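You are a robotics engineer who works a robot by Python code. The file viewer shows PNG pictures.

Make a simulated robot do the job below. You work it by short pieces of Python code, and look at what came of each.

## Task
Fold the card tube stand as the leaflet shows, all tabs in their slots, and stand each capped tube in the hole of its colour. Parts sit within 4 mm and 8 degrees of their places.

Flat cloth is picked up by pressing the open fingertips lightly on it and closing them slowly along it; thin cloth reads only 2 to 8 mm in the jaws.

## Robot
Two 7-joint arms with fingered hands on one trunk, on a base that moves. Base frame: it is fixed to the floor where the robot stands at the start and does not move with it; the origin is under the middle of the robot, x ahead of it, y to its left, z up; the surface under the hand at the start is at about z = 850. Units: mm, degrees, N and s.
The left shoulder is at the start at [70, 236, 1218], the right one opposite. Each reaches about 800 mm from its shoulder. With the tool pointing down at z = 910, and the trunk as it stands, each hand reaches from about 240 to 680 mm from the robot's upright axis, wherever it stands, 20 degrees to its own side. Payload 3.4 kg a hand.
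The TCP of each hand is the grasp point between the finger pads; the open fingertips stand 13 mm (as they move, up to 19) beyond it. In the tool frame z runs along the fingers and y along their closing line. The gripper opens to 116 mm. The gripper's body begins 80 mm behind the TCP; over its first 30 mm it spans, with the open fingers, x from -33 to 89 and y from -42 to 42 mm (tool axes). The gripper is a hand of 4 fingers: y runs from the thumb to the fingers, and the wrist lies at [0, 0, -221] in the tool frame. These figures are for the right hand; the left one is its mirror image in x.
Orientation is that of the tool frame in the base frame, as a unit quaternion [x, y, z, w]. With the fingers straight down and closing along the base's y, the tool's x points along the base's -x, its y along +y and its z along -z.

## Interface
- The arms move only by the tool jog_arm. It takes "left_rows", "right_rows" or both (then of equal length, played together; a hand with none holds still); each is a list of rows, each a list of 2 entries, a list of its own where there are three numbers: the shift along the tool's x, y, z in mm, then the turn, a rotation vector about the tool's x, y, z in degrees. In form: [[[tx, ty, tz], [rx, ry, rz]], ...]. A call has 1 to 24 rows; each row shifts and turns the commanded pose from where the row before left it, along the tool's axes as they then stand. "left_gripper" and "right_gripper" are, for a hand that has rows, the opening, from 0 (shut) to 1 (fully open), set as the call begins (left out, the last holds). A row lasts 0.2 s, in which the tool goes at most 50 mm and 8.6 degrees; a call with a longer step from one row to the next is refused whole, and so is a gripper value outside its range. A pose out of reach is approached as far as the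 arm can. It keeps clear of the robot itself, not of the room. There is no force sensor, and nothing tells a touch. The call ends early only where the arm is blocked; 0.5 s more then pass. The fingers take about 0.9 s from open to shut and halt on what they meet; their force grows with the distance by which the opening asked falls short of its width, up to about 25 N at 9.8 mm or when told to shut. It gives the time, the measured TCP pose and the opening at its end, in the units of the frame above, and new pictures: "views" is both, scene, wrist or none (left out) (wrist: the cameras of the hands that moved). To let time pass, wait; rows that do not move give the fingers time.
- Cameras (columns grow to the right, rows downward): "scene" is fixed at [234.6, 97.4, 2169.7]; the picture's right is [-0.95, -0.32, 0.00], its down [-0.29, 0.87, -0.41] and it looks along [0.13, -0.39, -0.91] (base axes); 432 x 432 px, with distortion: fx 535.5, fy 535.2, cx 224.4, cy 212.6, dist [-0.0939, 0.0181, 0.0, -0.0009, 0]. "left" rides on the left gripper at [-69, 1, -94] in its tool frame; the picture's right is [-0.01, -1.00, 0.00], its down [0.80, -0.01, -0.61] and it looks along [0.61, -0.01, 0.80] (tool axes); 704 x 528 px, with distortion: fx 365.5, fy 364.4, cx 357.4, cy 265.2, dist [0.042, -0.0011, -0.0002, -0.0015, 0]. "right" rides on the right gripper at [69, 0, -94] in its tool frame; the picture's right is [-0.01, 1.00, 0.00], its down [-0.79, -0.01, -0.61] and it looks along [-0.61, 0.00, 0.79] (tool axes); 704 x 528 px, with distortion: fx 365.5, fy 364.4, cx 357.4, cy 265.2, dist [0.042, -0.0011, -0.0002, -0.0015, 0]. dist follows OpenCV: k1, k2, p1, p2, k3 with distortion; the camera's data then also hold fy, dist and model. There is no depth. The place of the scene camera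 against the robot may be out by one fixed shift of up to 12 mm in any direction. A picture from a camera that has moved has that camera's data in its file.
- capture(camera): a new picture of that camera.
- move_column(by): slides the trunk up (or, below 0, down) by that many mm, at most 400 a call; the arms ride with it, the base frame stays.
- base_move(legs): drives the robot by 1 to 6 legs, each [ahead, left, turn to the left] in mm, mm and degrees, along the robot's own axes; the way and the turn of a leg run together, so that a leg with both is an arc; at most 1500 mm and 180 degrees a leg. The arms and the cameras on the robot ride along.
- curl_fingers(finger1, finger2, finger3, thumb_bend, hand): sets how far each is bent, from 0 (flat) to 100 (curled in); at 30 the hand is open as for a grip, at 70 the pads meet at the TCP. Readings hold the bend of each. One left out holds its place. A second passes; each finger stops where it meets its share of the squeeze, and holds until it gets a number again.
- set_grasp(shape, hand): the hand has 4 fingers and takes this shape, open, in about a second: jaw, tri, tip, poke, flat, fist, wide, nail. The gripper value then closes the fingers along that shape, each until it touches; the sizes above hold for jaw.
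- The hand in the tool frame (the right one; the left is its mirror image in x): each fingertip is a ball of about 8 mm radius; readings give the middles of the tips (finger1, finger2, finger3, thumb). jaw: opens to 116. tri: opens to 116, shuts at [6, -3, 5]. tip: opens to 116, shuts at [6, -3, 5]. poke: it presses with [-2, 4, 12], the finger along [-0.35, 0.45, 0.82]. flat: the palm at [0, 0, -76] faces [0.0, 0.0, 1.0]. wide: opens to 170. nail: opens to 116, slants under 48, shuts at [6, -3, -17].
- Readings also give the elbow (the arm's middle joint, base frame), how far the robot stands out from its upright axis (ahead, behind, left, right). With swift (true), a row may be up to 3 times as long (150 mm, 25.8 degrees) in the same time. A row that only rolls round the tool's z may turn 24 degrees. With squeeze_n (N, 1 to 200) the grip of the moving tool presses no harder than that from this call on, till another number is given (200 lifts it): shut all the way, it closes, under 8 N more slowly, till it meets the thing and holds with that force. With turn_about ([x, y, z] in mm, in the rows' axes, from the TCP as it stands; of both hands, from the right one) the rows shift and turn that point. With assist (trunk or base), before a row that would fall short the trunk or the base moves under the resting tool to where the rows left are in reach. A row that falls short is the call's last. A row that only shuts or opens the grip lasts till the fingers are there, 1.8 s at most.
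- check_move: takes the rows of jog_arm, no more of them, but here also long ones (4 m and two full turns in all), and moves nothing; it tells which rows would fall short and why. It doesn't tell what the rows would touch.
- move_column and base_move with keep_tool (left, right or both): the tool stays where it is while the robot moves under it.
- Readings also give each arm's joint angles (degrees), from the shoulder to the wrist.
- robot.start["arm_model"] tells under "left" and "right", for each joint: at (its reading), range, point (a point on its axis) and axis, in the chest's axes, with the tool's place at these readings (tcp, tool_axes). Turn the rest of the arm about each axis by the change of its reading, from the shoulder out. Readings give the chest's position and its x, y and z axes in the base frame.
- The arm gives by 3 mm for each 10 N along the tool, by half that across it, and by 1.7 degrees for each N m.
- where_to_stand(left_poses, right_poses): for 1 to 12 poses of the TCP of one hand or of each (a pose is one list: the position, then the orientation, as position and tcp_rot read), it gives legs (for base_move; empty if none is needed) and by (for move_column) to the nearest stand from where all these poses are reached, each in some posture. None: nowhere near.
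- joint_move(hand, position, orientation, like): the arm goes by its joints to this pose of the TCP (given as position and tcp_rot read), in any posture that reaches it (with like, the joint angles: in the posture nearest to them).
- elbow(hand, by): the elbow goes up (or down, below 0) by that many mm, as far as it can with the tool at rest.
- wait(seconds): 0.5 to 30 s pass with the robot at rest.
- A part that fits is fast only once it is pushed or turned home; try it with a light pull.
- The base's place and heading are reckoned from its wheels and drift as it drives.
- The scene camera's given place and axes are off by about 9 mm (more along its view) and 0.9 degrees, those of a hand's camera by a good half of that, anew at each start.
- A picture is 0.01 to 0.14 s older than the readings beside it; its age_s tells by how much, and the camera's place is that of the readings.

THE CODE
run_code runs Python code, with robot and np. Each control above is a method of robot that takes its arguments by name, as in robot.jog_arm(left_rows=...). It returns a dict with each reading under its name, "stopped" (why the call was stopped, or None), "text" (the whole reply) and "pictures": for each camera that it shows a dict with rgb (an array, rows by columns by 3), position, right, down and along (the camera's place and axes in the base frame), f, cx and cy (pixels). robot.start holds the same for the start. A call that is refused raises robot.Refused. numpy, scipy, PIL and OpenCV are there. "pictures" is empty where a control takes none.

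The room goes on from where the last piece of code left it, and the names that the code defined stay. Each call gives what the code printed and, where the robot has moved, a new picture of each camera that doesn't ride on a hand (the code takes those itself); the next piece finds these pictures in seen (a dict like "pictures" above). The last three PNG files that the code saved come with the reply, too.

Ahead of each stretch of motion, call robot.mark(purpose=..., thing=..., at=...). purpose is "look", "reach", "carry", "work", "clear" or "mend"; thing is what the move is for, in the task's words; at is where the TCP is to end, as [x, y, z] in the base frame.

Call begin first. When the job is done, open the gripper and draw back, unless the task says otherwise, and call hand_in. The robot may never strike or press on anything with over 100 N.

Request:
begin()

```text
The code runs in /workdir/runs/start0.
time_s: 0.0
left_position: [410.5, -29.3, 1109.5]
left_tcp_rot: [0.0, 1.0, 0.001, 0.0]
left_opening: 115.7
left_shape: jaw
left_bend: [30.0, 30.0, 30.0, 30.0]
left_fingertips: [[-18.1, 65.5, 5.7], [18.9, 65.2, 5.2], [18.3, -66.2, 5.6], [-19.0, -65.7, 4.6]]
left_joint angles: [99.1, 11.4, -79.9, 91.8, -80.6, 101.4, -7.8]
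left_elbow: [334.7, 264.8, 1266.0]
right_position: [357.3, -465.7, 1090.2]
right_tcp_rot: [0.001, 1.0, 0.0, 0.0]
right_opening: 115.9
right_shape: jaw
right_bend: [30.0, 30.0, 30.0, 30.0]
right_fingertips: [[19.0, 66.1, 4.4], [-18.9, 66.8, 4.4], [-19.1, -65.7, 5.0], [19.1, -65.9, 5.2]]
right_joint angles: [31.6, 108.9, -25.4, 110.8, -72.4, 91.2, 101.8]
right_elbow: [52.7, -500.7, 1296.5]
trunk travel left (down, up): [-725.0, 215.0]
robot x, y, heading: [2.7, 1.3, 0.1]
stands out: [506.0, 263.0, 320.0, 566.0]
chest position: [1.4, -1.4, 1218.9]
chest axes: [[1.0, 0.0, -0.0022], [0.0, 1.0, 0.0017], [0.0022, -0.0017, 1.0]]
at 0 s; pictures: scene
```

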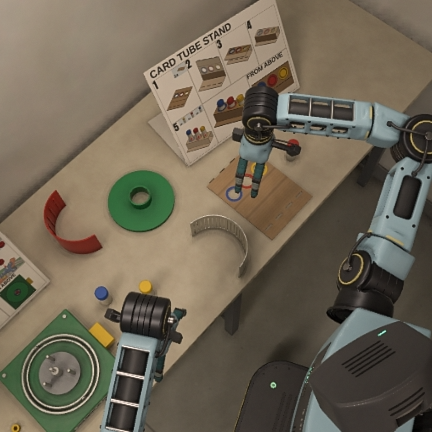

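```python
from PIL import Image
import cv2, json
print({k:v for k,v in robot.start.items() if k not in ('pictures','text')})
def save(p,name,scale=1):
    im=Image.fromarray(p['rgb'])
    if scale!=1: im=im.resize((im.width*scale,im.height*scale),Image.LANCZOS)
    im.save(name)
P0={}
for c in ['scene','left','right']:
    r=robot.capture(camera=c)
    p=r['pictures'][c]; P0[c]=p
    print(c,{k:v for k,v in p.items() if k!='rgb'})
    save(p,c+'0.png',3 if c=='scene' else 2)
```

```text
{'stopped': None, 'time_s': 0.0, 'left_position': [410.5, -29.3, 1109.5], 'left_tcp_rot': [0.0, 1.0, 0.001, 0.0], 'left_opening': 115.7, 'left_shape': 'jaw', 'left_bend': [30.0, 30.0, 30.0, 30.0], 'left_fingertips': [[-18.1, 65.5, 5.7], [18.9, 65.2, 5.2], [18.3, -66.2, 5.6], [-19.0, -65.7, 4.6]], 'left_joint angles': [99.1, 11.4, -79.9, 91.8, -80.6, 101.4, -7.8], 'left_elbow': [334.7, 264.8, 1266.0], 'right_position': [357.3, -465.7, 1090.2], 'right_tcp_rot': [0.001, 1.0, 0.0, 0.0], 'right_opening': 115.9, 'right_shape': 'jaw', 'right_bend': [30.0, 30.0, 30.0, 30.0], 'right_fingertips': [[19.0, 66.1, 4.4], [-18.9, 66.8, 4.4], [-19.1, -65.7, 5.0], [19.1, -65.9, 5.2]], 'right_joint angles': [31.6, 108.9, -25.4, 110.8, -72.4, 91.2, 101.8], 'right_elbow': [52.7, -500.7, 1296.5], 'trunk travel left (down, up)': [-725.0, 215.0], 'robot x, y, heading': [2.7, 1.3, 0.1], 'stands out': [506.0, 263.0, 320.0, 566.0], 'chest position': [1.4, -1.4, 1218.9], 'chest axes': [[1.0, 0.0, -0.0022], [0.0, 1.0, 0.0017], [0.0022, -0.0017, 1.0]], 'arm_model': {'left': {'at': [99.06, 11.36, -79.91, 91.82, -80.62, 101.41, -7.83], 'range': [[-66.0, 170.0], [-23.0, 147.0], [-147.0, 147.0], [2.0, 144.0], [-164.0, 164.0], [-115.0, 115.0], [-172.0, 172.0]], 'point': [[67.3, 171.3, -0.1], [67.3, 238.2, -0.2], [146.7, 254.3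, 12.7], [336.7, 264.5, 48.4], [377.5, 175.0, 72.6], [404.9, -25.4, 114.0], [405.1, -25.5, 59.0]], 'axis': [[0.0, -1.0, 0.0017], [-0.1597, 0.0017, 0.9872], [-0.9678, -0.1973, -0.1562], [0.1913, -0.1734, -0.9661], [-0.1328, 0.9706, -0.2005], [0.9907, 0.1361, 0.0031], [-0.0034, 0.0024, 1.0]], 'slides': [False, False, False, False, False, False, False], 'tcp': [405.7, -25.9, -107.4], 'tool_axes': [[-1.0, 0.0, -0.0034], [0.0, 1.0, -0.0024], [0.0034, -0.0024, -1.0]]}, 'right': {'at': [31.65, 108.94, -25.41, 110.77, -72.37, 91.21, 101.81], 'range': [[-66.0, 170.0], [-23.0, 147.0], [-147.0, 147.0], [2.0, 144.0], [-164.0, 164.0], [-115.0, 115.0], [-172.0, 172.0]], 'point': [[67.3, -167.1, 0.5], [67.3, -234.0, 0.6], [53.3, -311.6, 23.4], [48.7, -496.6, 80.3], [149.2, -503.4, 91.4], [351.1, -461.1, 96.3], [351.3, -461.2, 41.3]], 'axis': [[0.0, -1.0, 0.0017], [-0.8501, -0.0009, -0.5266], [-0.1709, -0.9454, 0.2775], [-0.085, 0.2948, 0.9518], [0.9784, 0.2052, 0.0239], [-0.2052, 0.9787, -0.0032], [0.0033, -0.0026, -1.0]], 'slides': [False, False, False, False, False, False, False], 'tcp': [351.8, -461.6, -125.1], 'tool_axes': [[-1.0, -0.0006, -0.0033], [-0.0006, 1.0, -0.0026], [0.0033, -0.0026, -1.0]]}}}
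scene {'position': array([ 234.6,   97.4, 2169.7]), 'right': array([-0.9486, -0.3165,  0.    ]), 'down': array([-0.289 ,  0.8662, -0.4075]), 'along': array([ 0.129 , -0.3866, -0.9132]), 'f': 535.5, 'cx': 224.4, 'cy': 212.6, 'fy': 535.2, 'dist': array([-0.0939,  0.0181,  0.    , -0.0009,  0.    ]), 'model': 'radial', 'age_s': 0.021}
left {'position': array([ 481.2,  -28. , 1203. ]), 'right': array([ 0.0082, -1.    , -0.002 ]), 'down': array([-0.7945, -0.0077,  0.6073]), 'along': array([-0.6073, -0.0034, -0.7945]), 'f': 365.5, 'cx': 357.4, 'cy': 265.2, 'fy': 364.4, 'dist': array([ 0.042 , -0.0011, -0.0002, -0.0015,  0.    ]), 'model': 'radial', 'age_s': 0.032}
right {'position': array([ 287.2, -465.1, 1183.8]), 'right': array([0.0083, 1.    , 0.0018]), 'down': array([ 0.7954, -0.0077,  0.606 ]), 'along': array([ 0.606 , -0.0037, -0.7954]), 'f': 365.5, 'cx': 357.4, 'cy': 265.2, 'fy': 364.4, 'dist': array([ 0.042 , -0.0011, -0.0002, -0.0015,  0.    ]), 'model': 'radial', 'age_s': 0.021}
at 0 s; pictures: scene0.png, left0.png, right0.png
```

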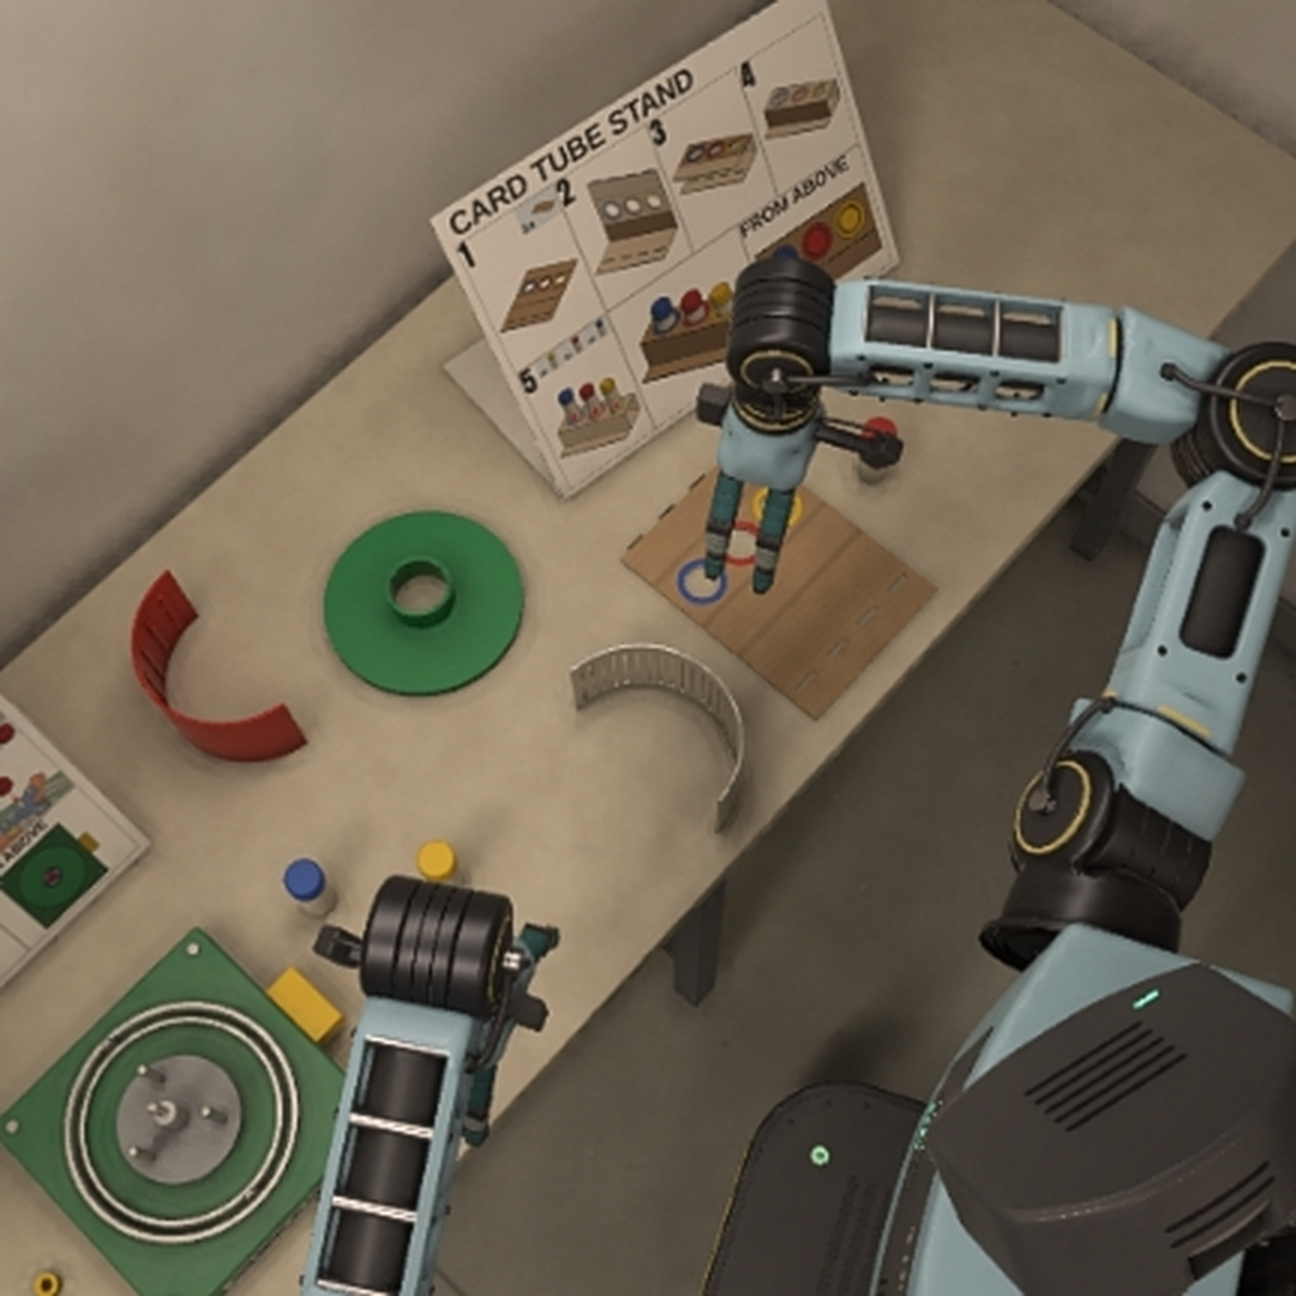

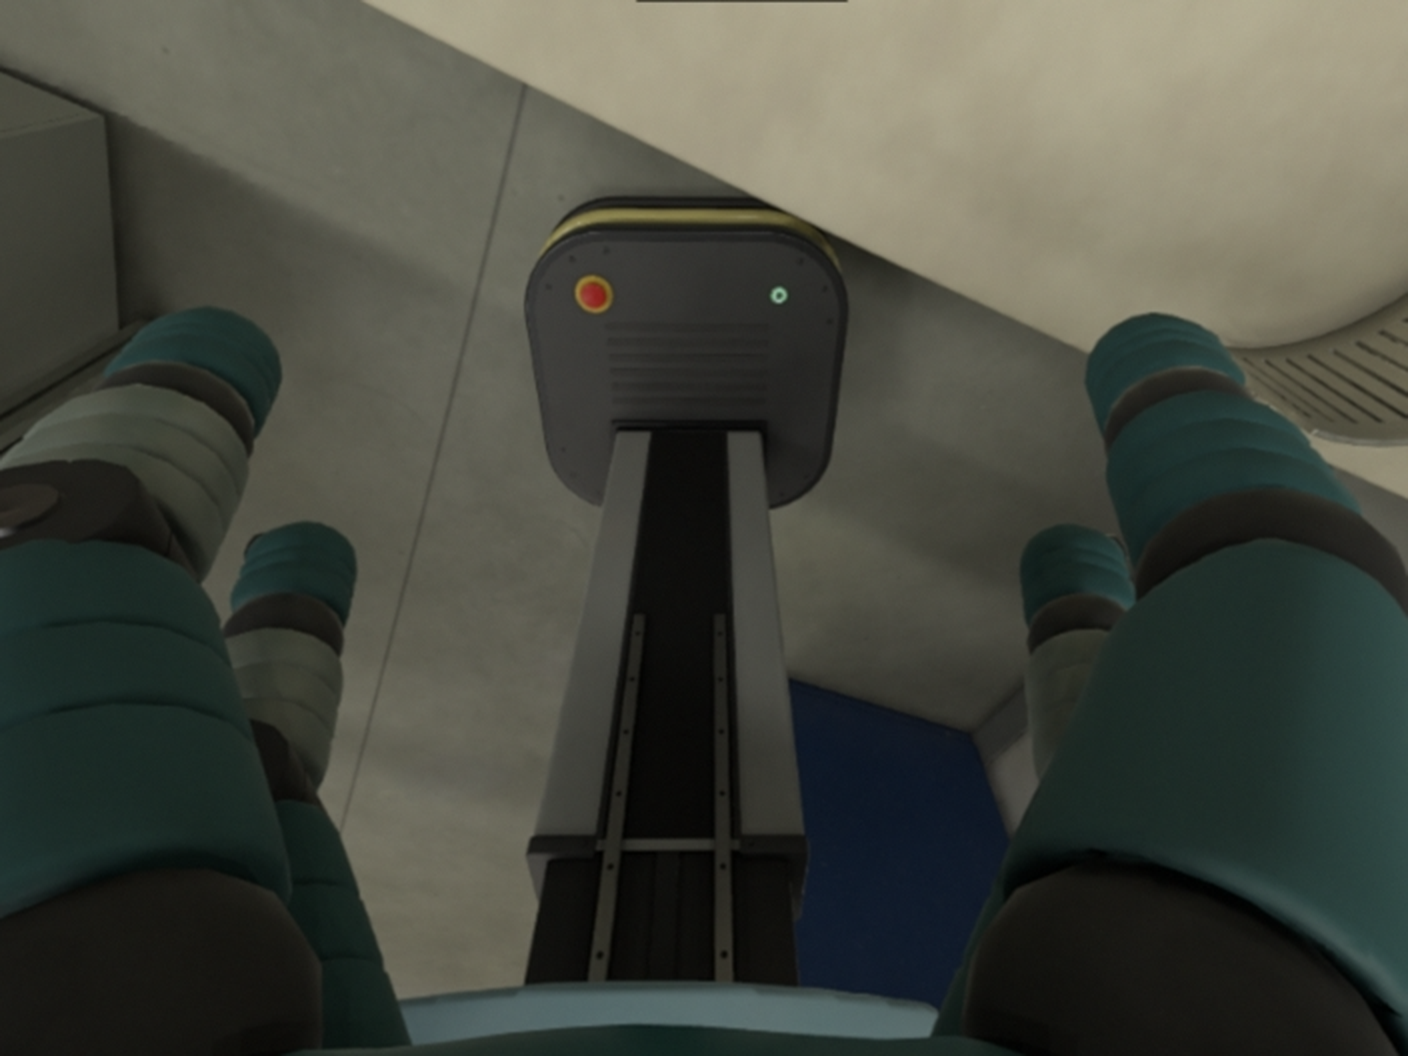

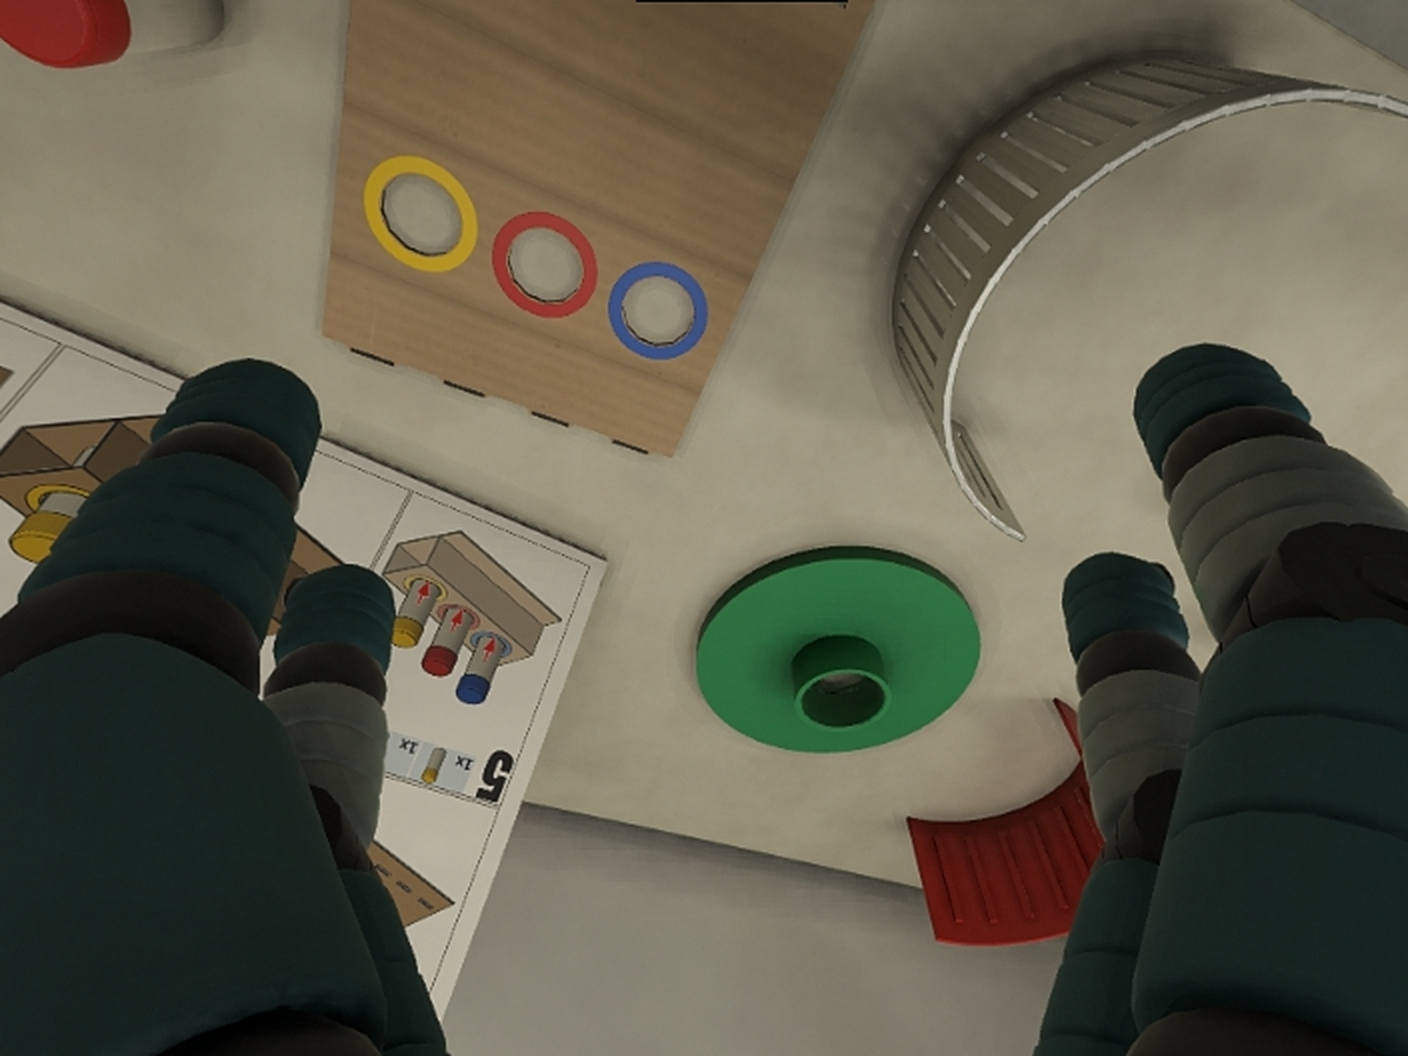

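```python
def avgcap(c,n=8):
    acc=[]
    for i in range(n):
        p=robot.capture(camera=c)['pictures'][c]; acc.append(p['rgb'].astype(float))
    p=dict(p); p['rgb']=np.clip(np.mean(acc,0),0,255).round().astype(np.uint8); 
    print(c,'std',np.std(acc,0).mean())
    return p
def crop(p,box,scale,name,rot=0):
    im=Image.fromarray(p['rgb'] if isinstance(p,dict) else p).crop(box)
    im=im.resize((int(im.width*scale),int(im.height*scale)),Image.BICUBIC)
    if rot: im=im.rotate(rot,expand=True,resample=Image.BICUBIC)
    im.save(name)
S0=avgcap('scene')
crop(S0,(135,0,310,175),8,'a.png',-28)
crop(S0,(190,120,330,260),8,'b.png')
R0=avgcap('right')
crop(R0,(0,130,330,528),3.5,'c.png',180)
```

```text
scene std 0.7064599106722097
right std 5.189900067755692
at 0 s; pictures: a.png, b.png, c.png
```

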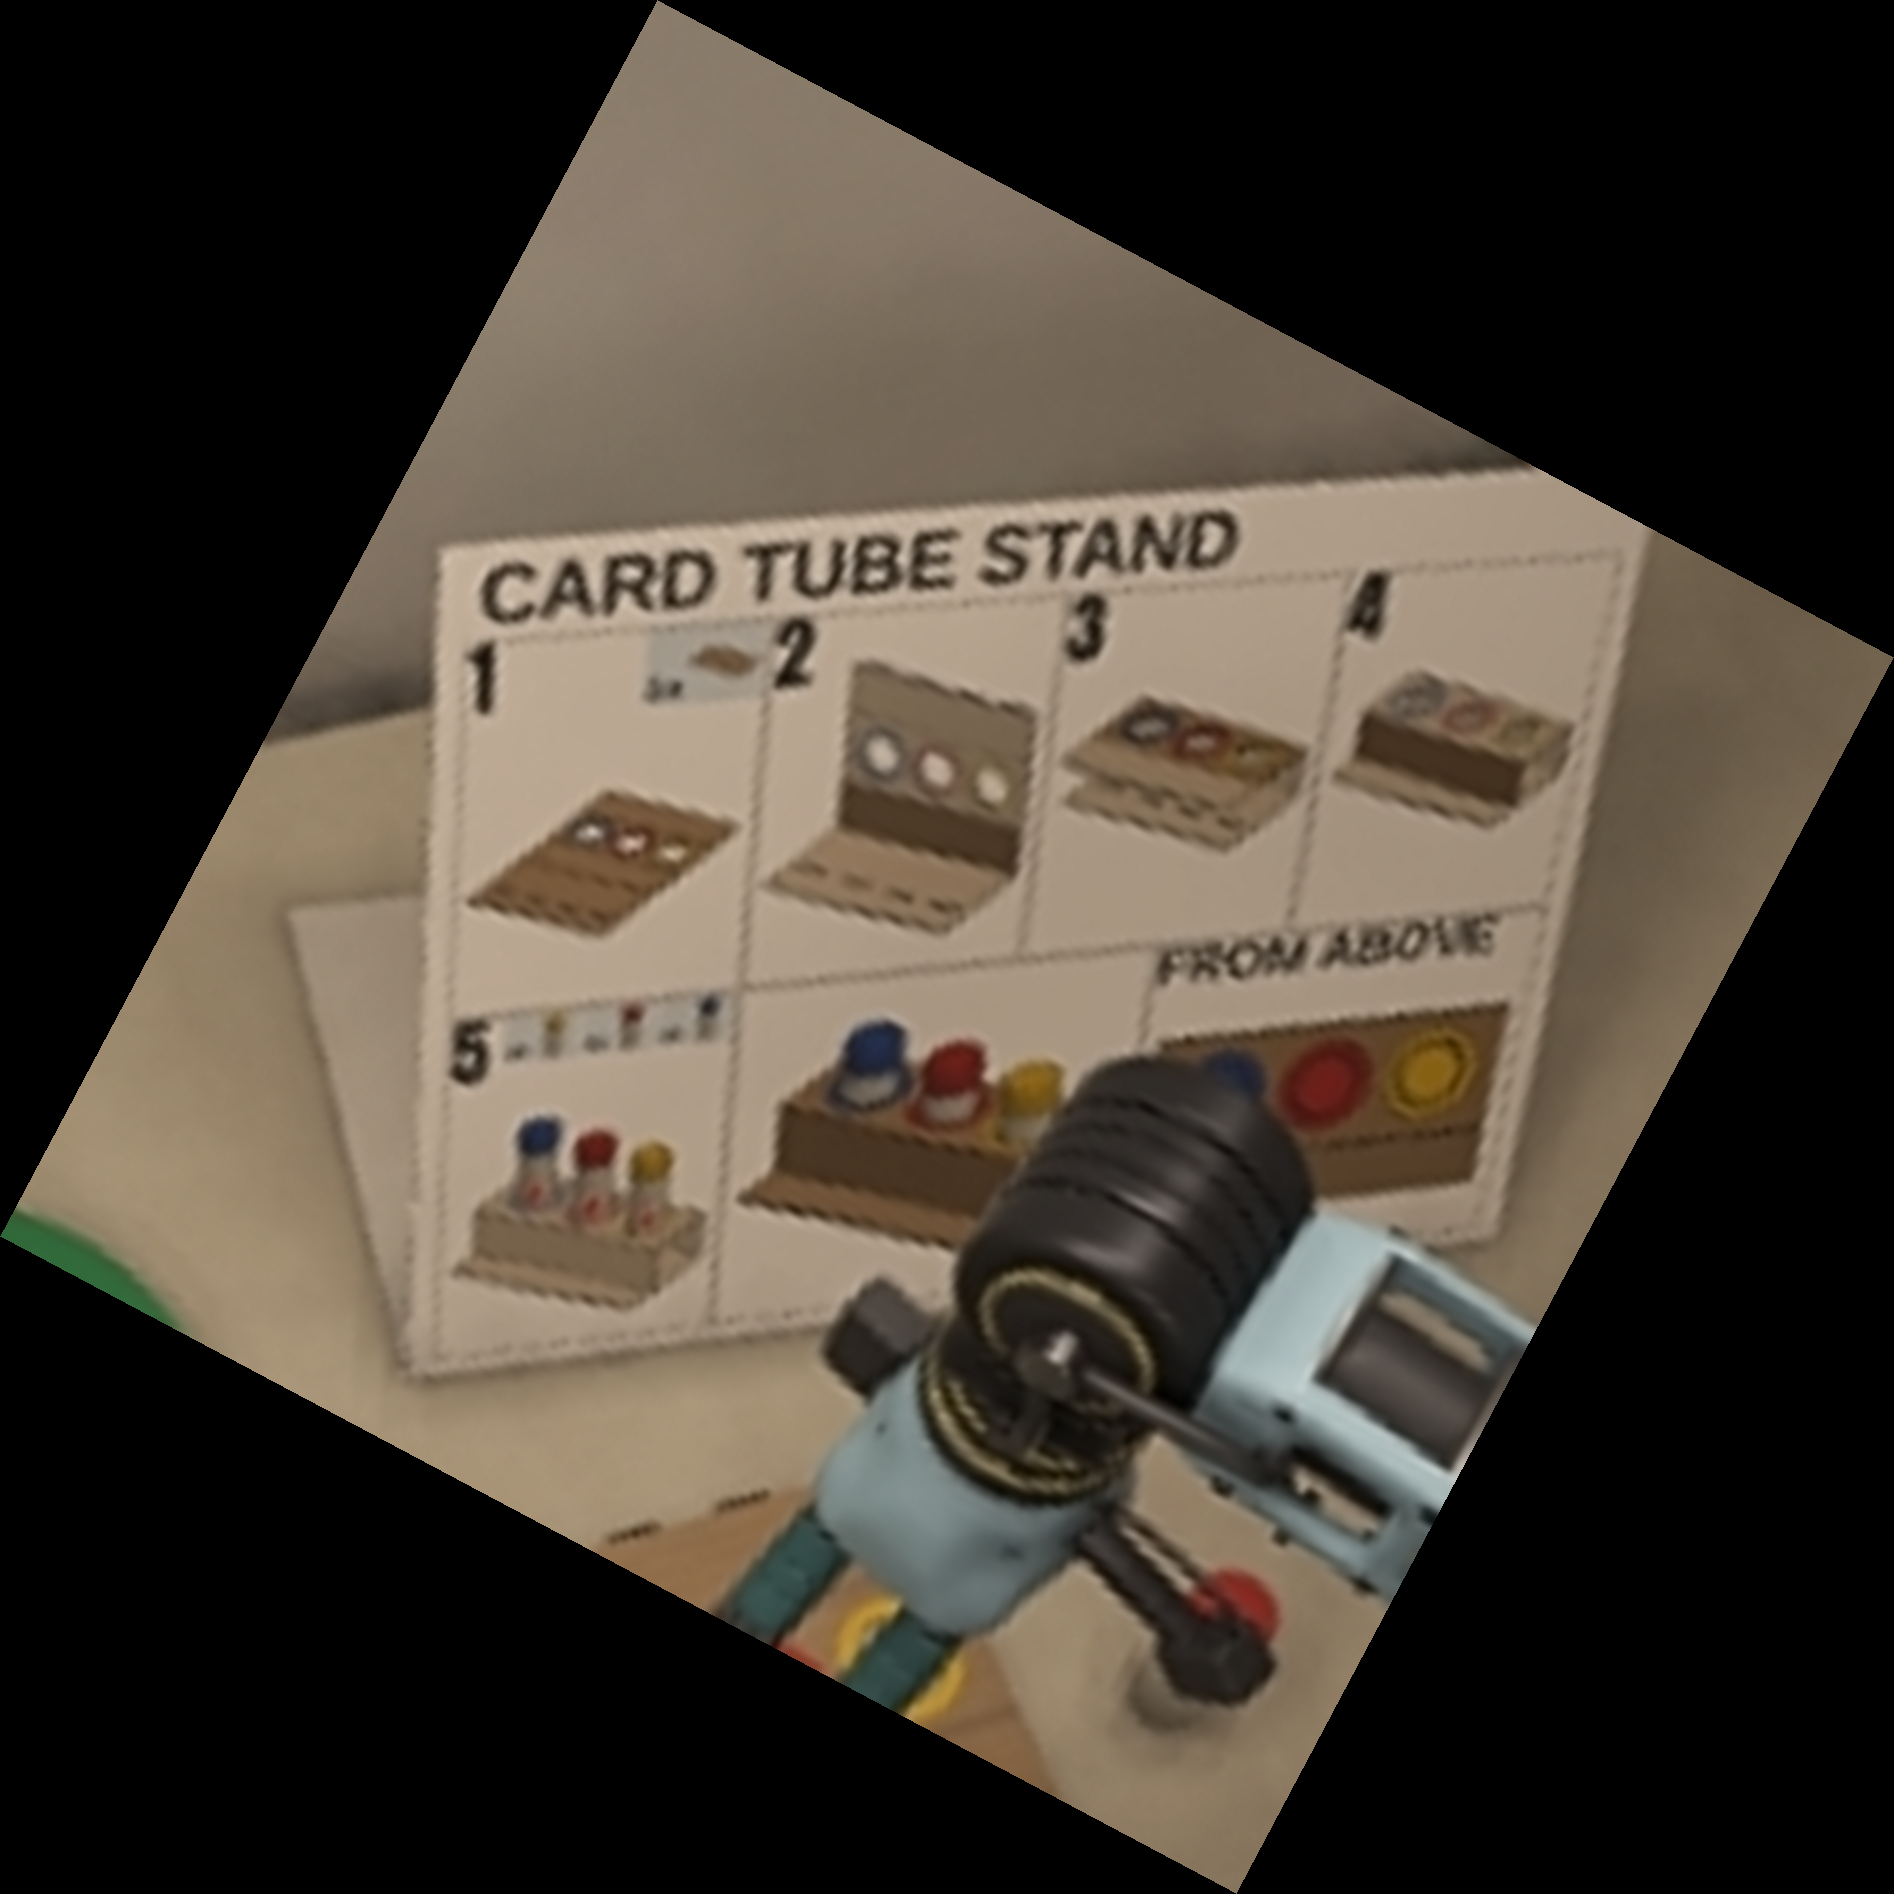

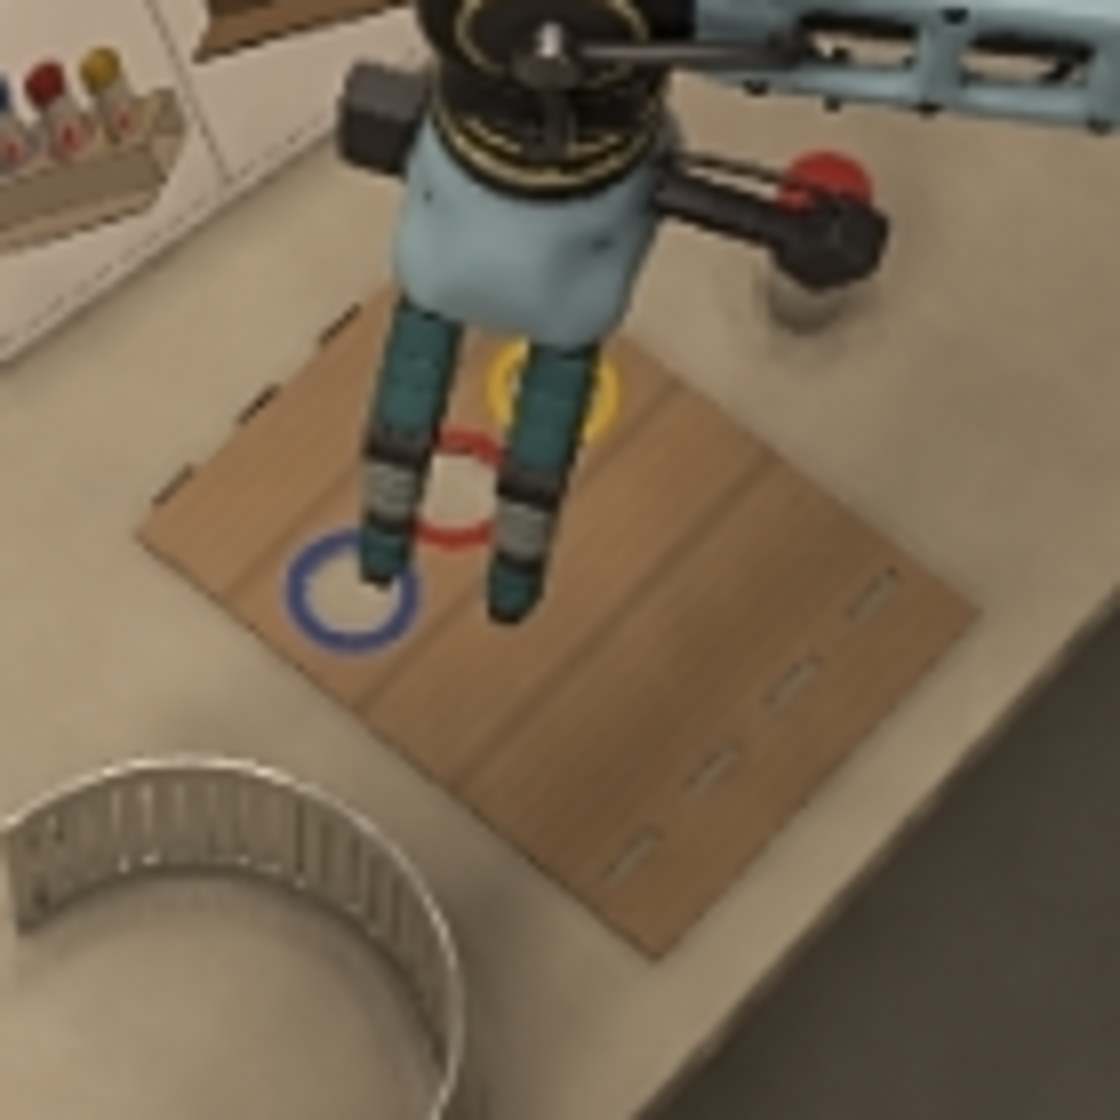

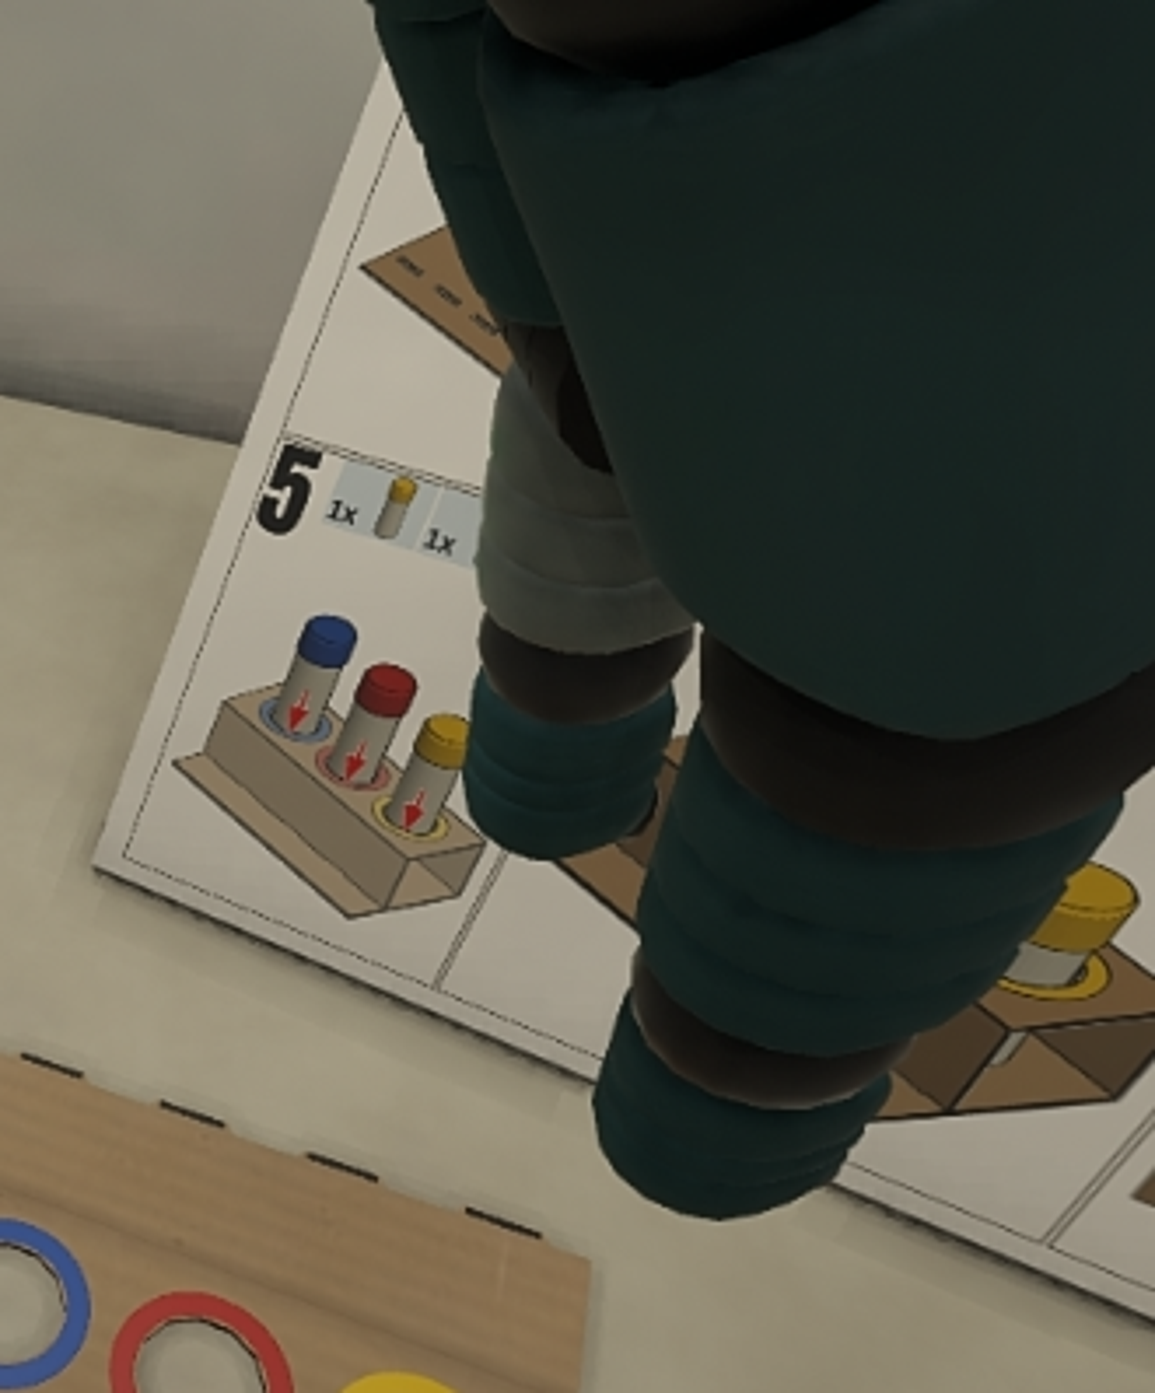

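```python
from scipy.spatial.transform import Rotation as Rot
def K(p): return np.array([[p['f'],0,p['cx']],[0,p['fy'],p['cy']],[0,0,1.]])
def Rc(p):
    M=np.array([p['right'],p['down'],p['along']],float)
    U,_,Vt=np.linalg.svd(M); return U@Vt
def proj(p,X):
    X=np.asarray(X,float); sh=X.shape[:-1]
    c=(X.reshape(-1,3)-p['position'])@Rc(p).T
    x=c[:,0]/c[:,2]; y=c[:,1]/c[:,2]; k1,k2,p1,p2,k3=p['dist']
    r2=x*x+y*y; d=1+k1*r2+k2*r2**2+k3*r2**3
    xd=x*d+2*p1*x*y+p2*(r2+2*x*x); yd=y*d+p1*(r2+2*y*y)+2*p2*x*y
    uv=np.stack([p['f']*xd+p['cx'],p['fy']*yd+p['cy']],-1)
    uv[c[:,2]<=1]=-1e4
    return uv.reshape(sh+(2,))
def ray(p,uv):
    uv=np.asarray(uv,float).reshape(-1,1,2)
    n=cv2.undistortPoints(uv,K(p),np.array(p['dist'],float)).reshape(-1,2)
    d=np.c_[n,np.ones(len(n))]@Rc(p)
    return d/np.linalg.norm(d,axis=1,keepdims=True)
def hit(p,uv,z=850):
    d=ray(p,uv); t=(z-p['position'][2])/d[:,2]
    return p['position']+d*t[:,None]
def tri(obs):
    A=np.zeros((3,3));b=np.zeros(3)
    for p,uv in obs:
        d=ray(p,uv)[0];M=np.eye(3)-np.outer(d,d);A+=M;b+=M@p['position']
    X=np.linalg.solve(A,b)
    return X,[np.round(proj(p,X)-uv,1) for p,uv in obs]
def ortho(p,O,U,V,ur,vr,s,name=None,grid=50):
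    # picture: columns along U, rows along -V
    us=np.arange(ur[0],ur[1],1/s); vs=np.arange(vr[1],vr[0],-1/s)
    X=np.asarray(O,float)+us[None,:,None]*np.asarray(U,float)+vs[:,None,None]*np.asarray(V,float)
    uv=proj(p,X).astype(np.float32)
    im=cv2.remap(p['rgb'],uv[...,0],uv[...,1],cv2.INTER_CUBIC)
    im=np.ascontiguousarray(im)
    if grid:
        for u in np.arange(np.ceil(ur[0]/grid)*grid,ur[1],grid):
            c=int((u-ur[0])*s); cv2.line(im,(c,0),(c,12),(0,255,255),1); cv2.putText(im,'%d'%u,(c+2,24),0,0.45,(0,255,255),1)
            for v in np.arange(np.ceil(vr[0]/grid)*grid,vr[1],grid):
                r=int((vr[1]-v)*s); cv2.drawMarker(im,(c,r),(0,255,255),cv2.MARKER_CROSS,7,1)
        for v in np.arange(np.ceil(vr[0]/grid)*grid,vr[1],grid):
            r=int((vr[1]-v)*s); cv2.putText(im,'%d'%v,(2,r-2),0,0.45,(0,255,255),1)
    if name: Image.fromarray(im).save(name)
    return im
_=ortho(S0,[0,0,850],[0,-1,0],[1,0,0],(-300,1000),(-100,950),1.1,'a.png',100)
_=ortho(R0,[0,0,850],[0,-1,0],[1,0,0],(250,700),(200,600),3,'b.png',50)
_=ortho(S0,[0,0,850],[0,-1,0],[1,0,0],(250,700),(150,600),3,'c.png',50)
```

```text
at 0 s; pictures: a.png, b.png, c.png
```

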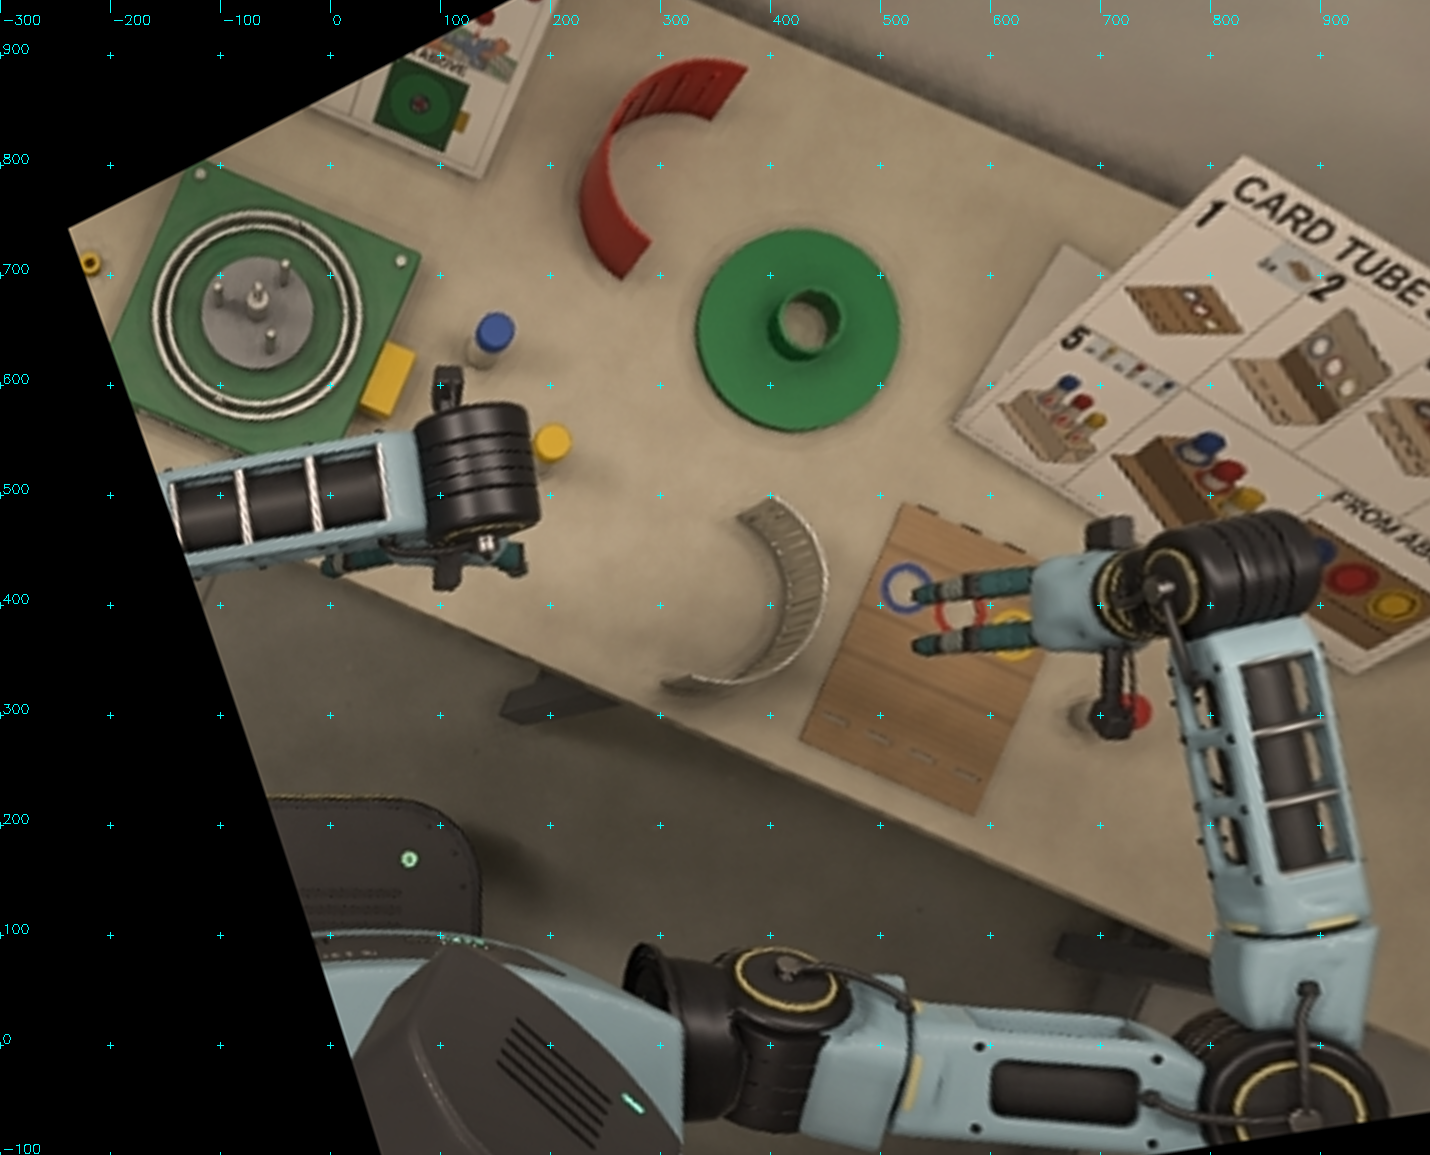

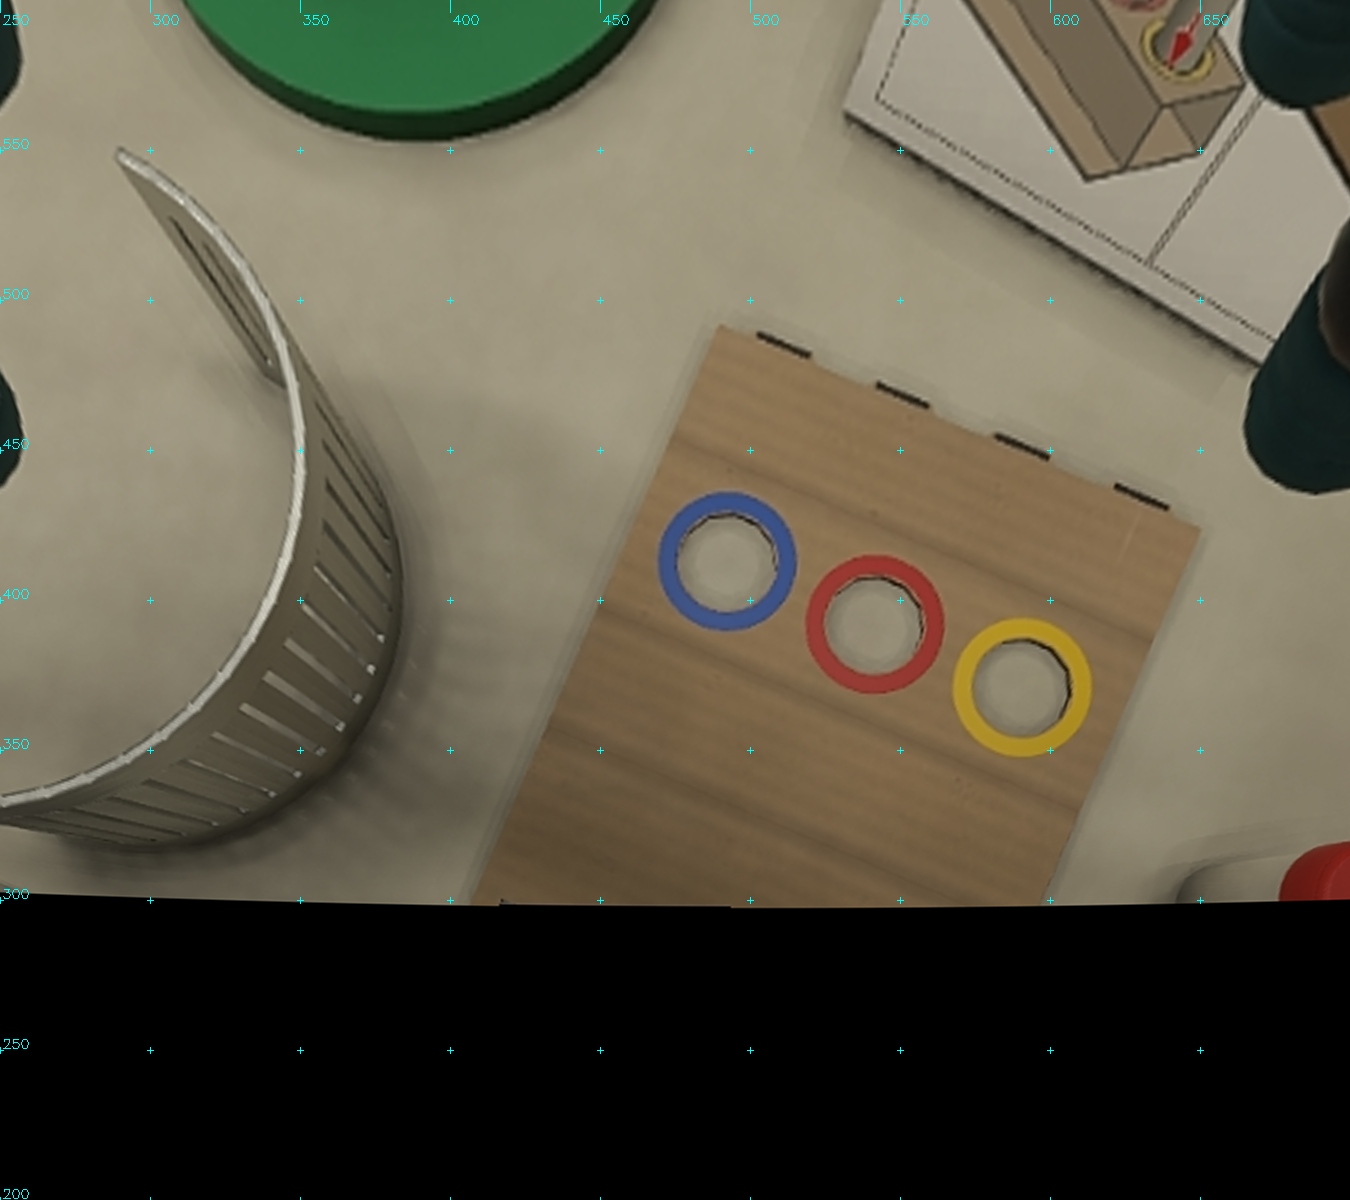

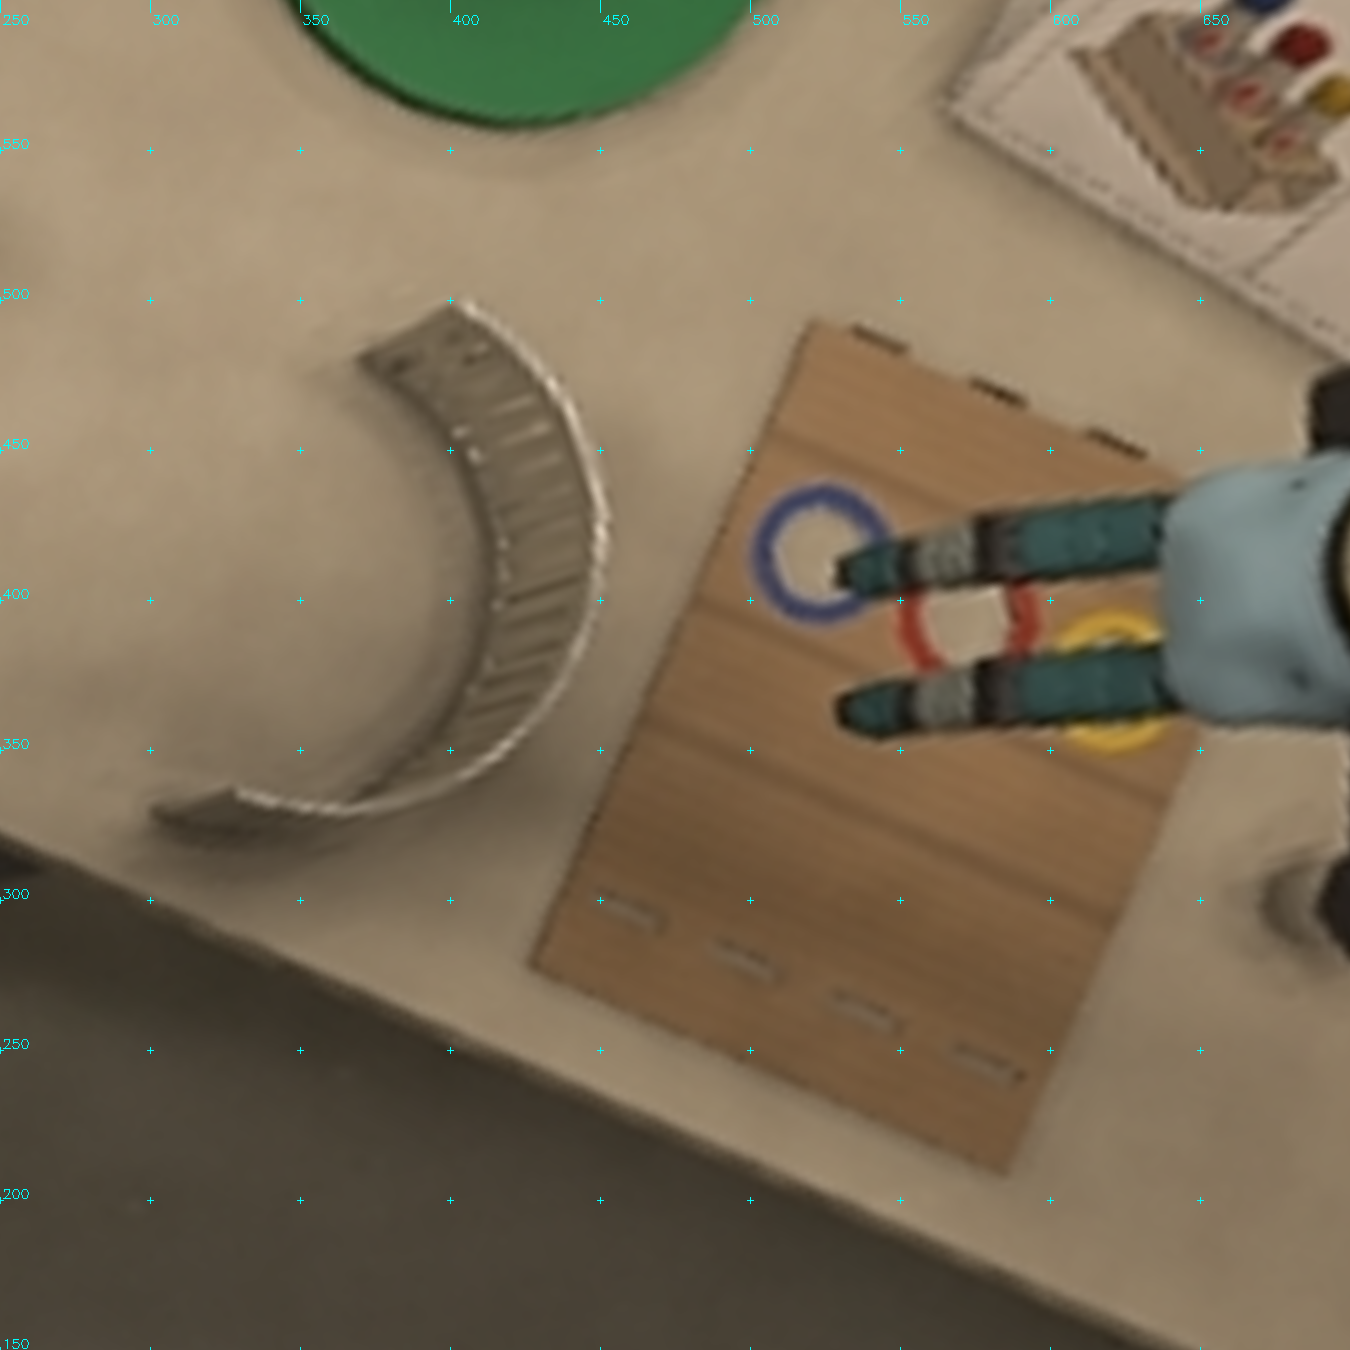

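```python
crop(R0,(150,60,390,250),6,'a.png',180)
th=np.radians(-23.2)
Vc=np.array([np.cos(th),np.sin(th),0]); Uc=np.array([np.sin(th),-np.cos(th),0])
_=ortho(R0,[277,-397,850],Uc,Vc,(-30,230),(20,270),5.5,'b.png',20)
_=ortho(S0,[277,-427,850],Uc,Vc,(-450,400),(-100,520),1.7,'c.png',50)
print(Uc,Vc)
```

```text
[-0.39394191 -0.91913534  0.        ] [ 0.91913534 -0.39394191  0.        ]
at 0 s; pictures: a.png, b.png, c.png
```

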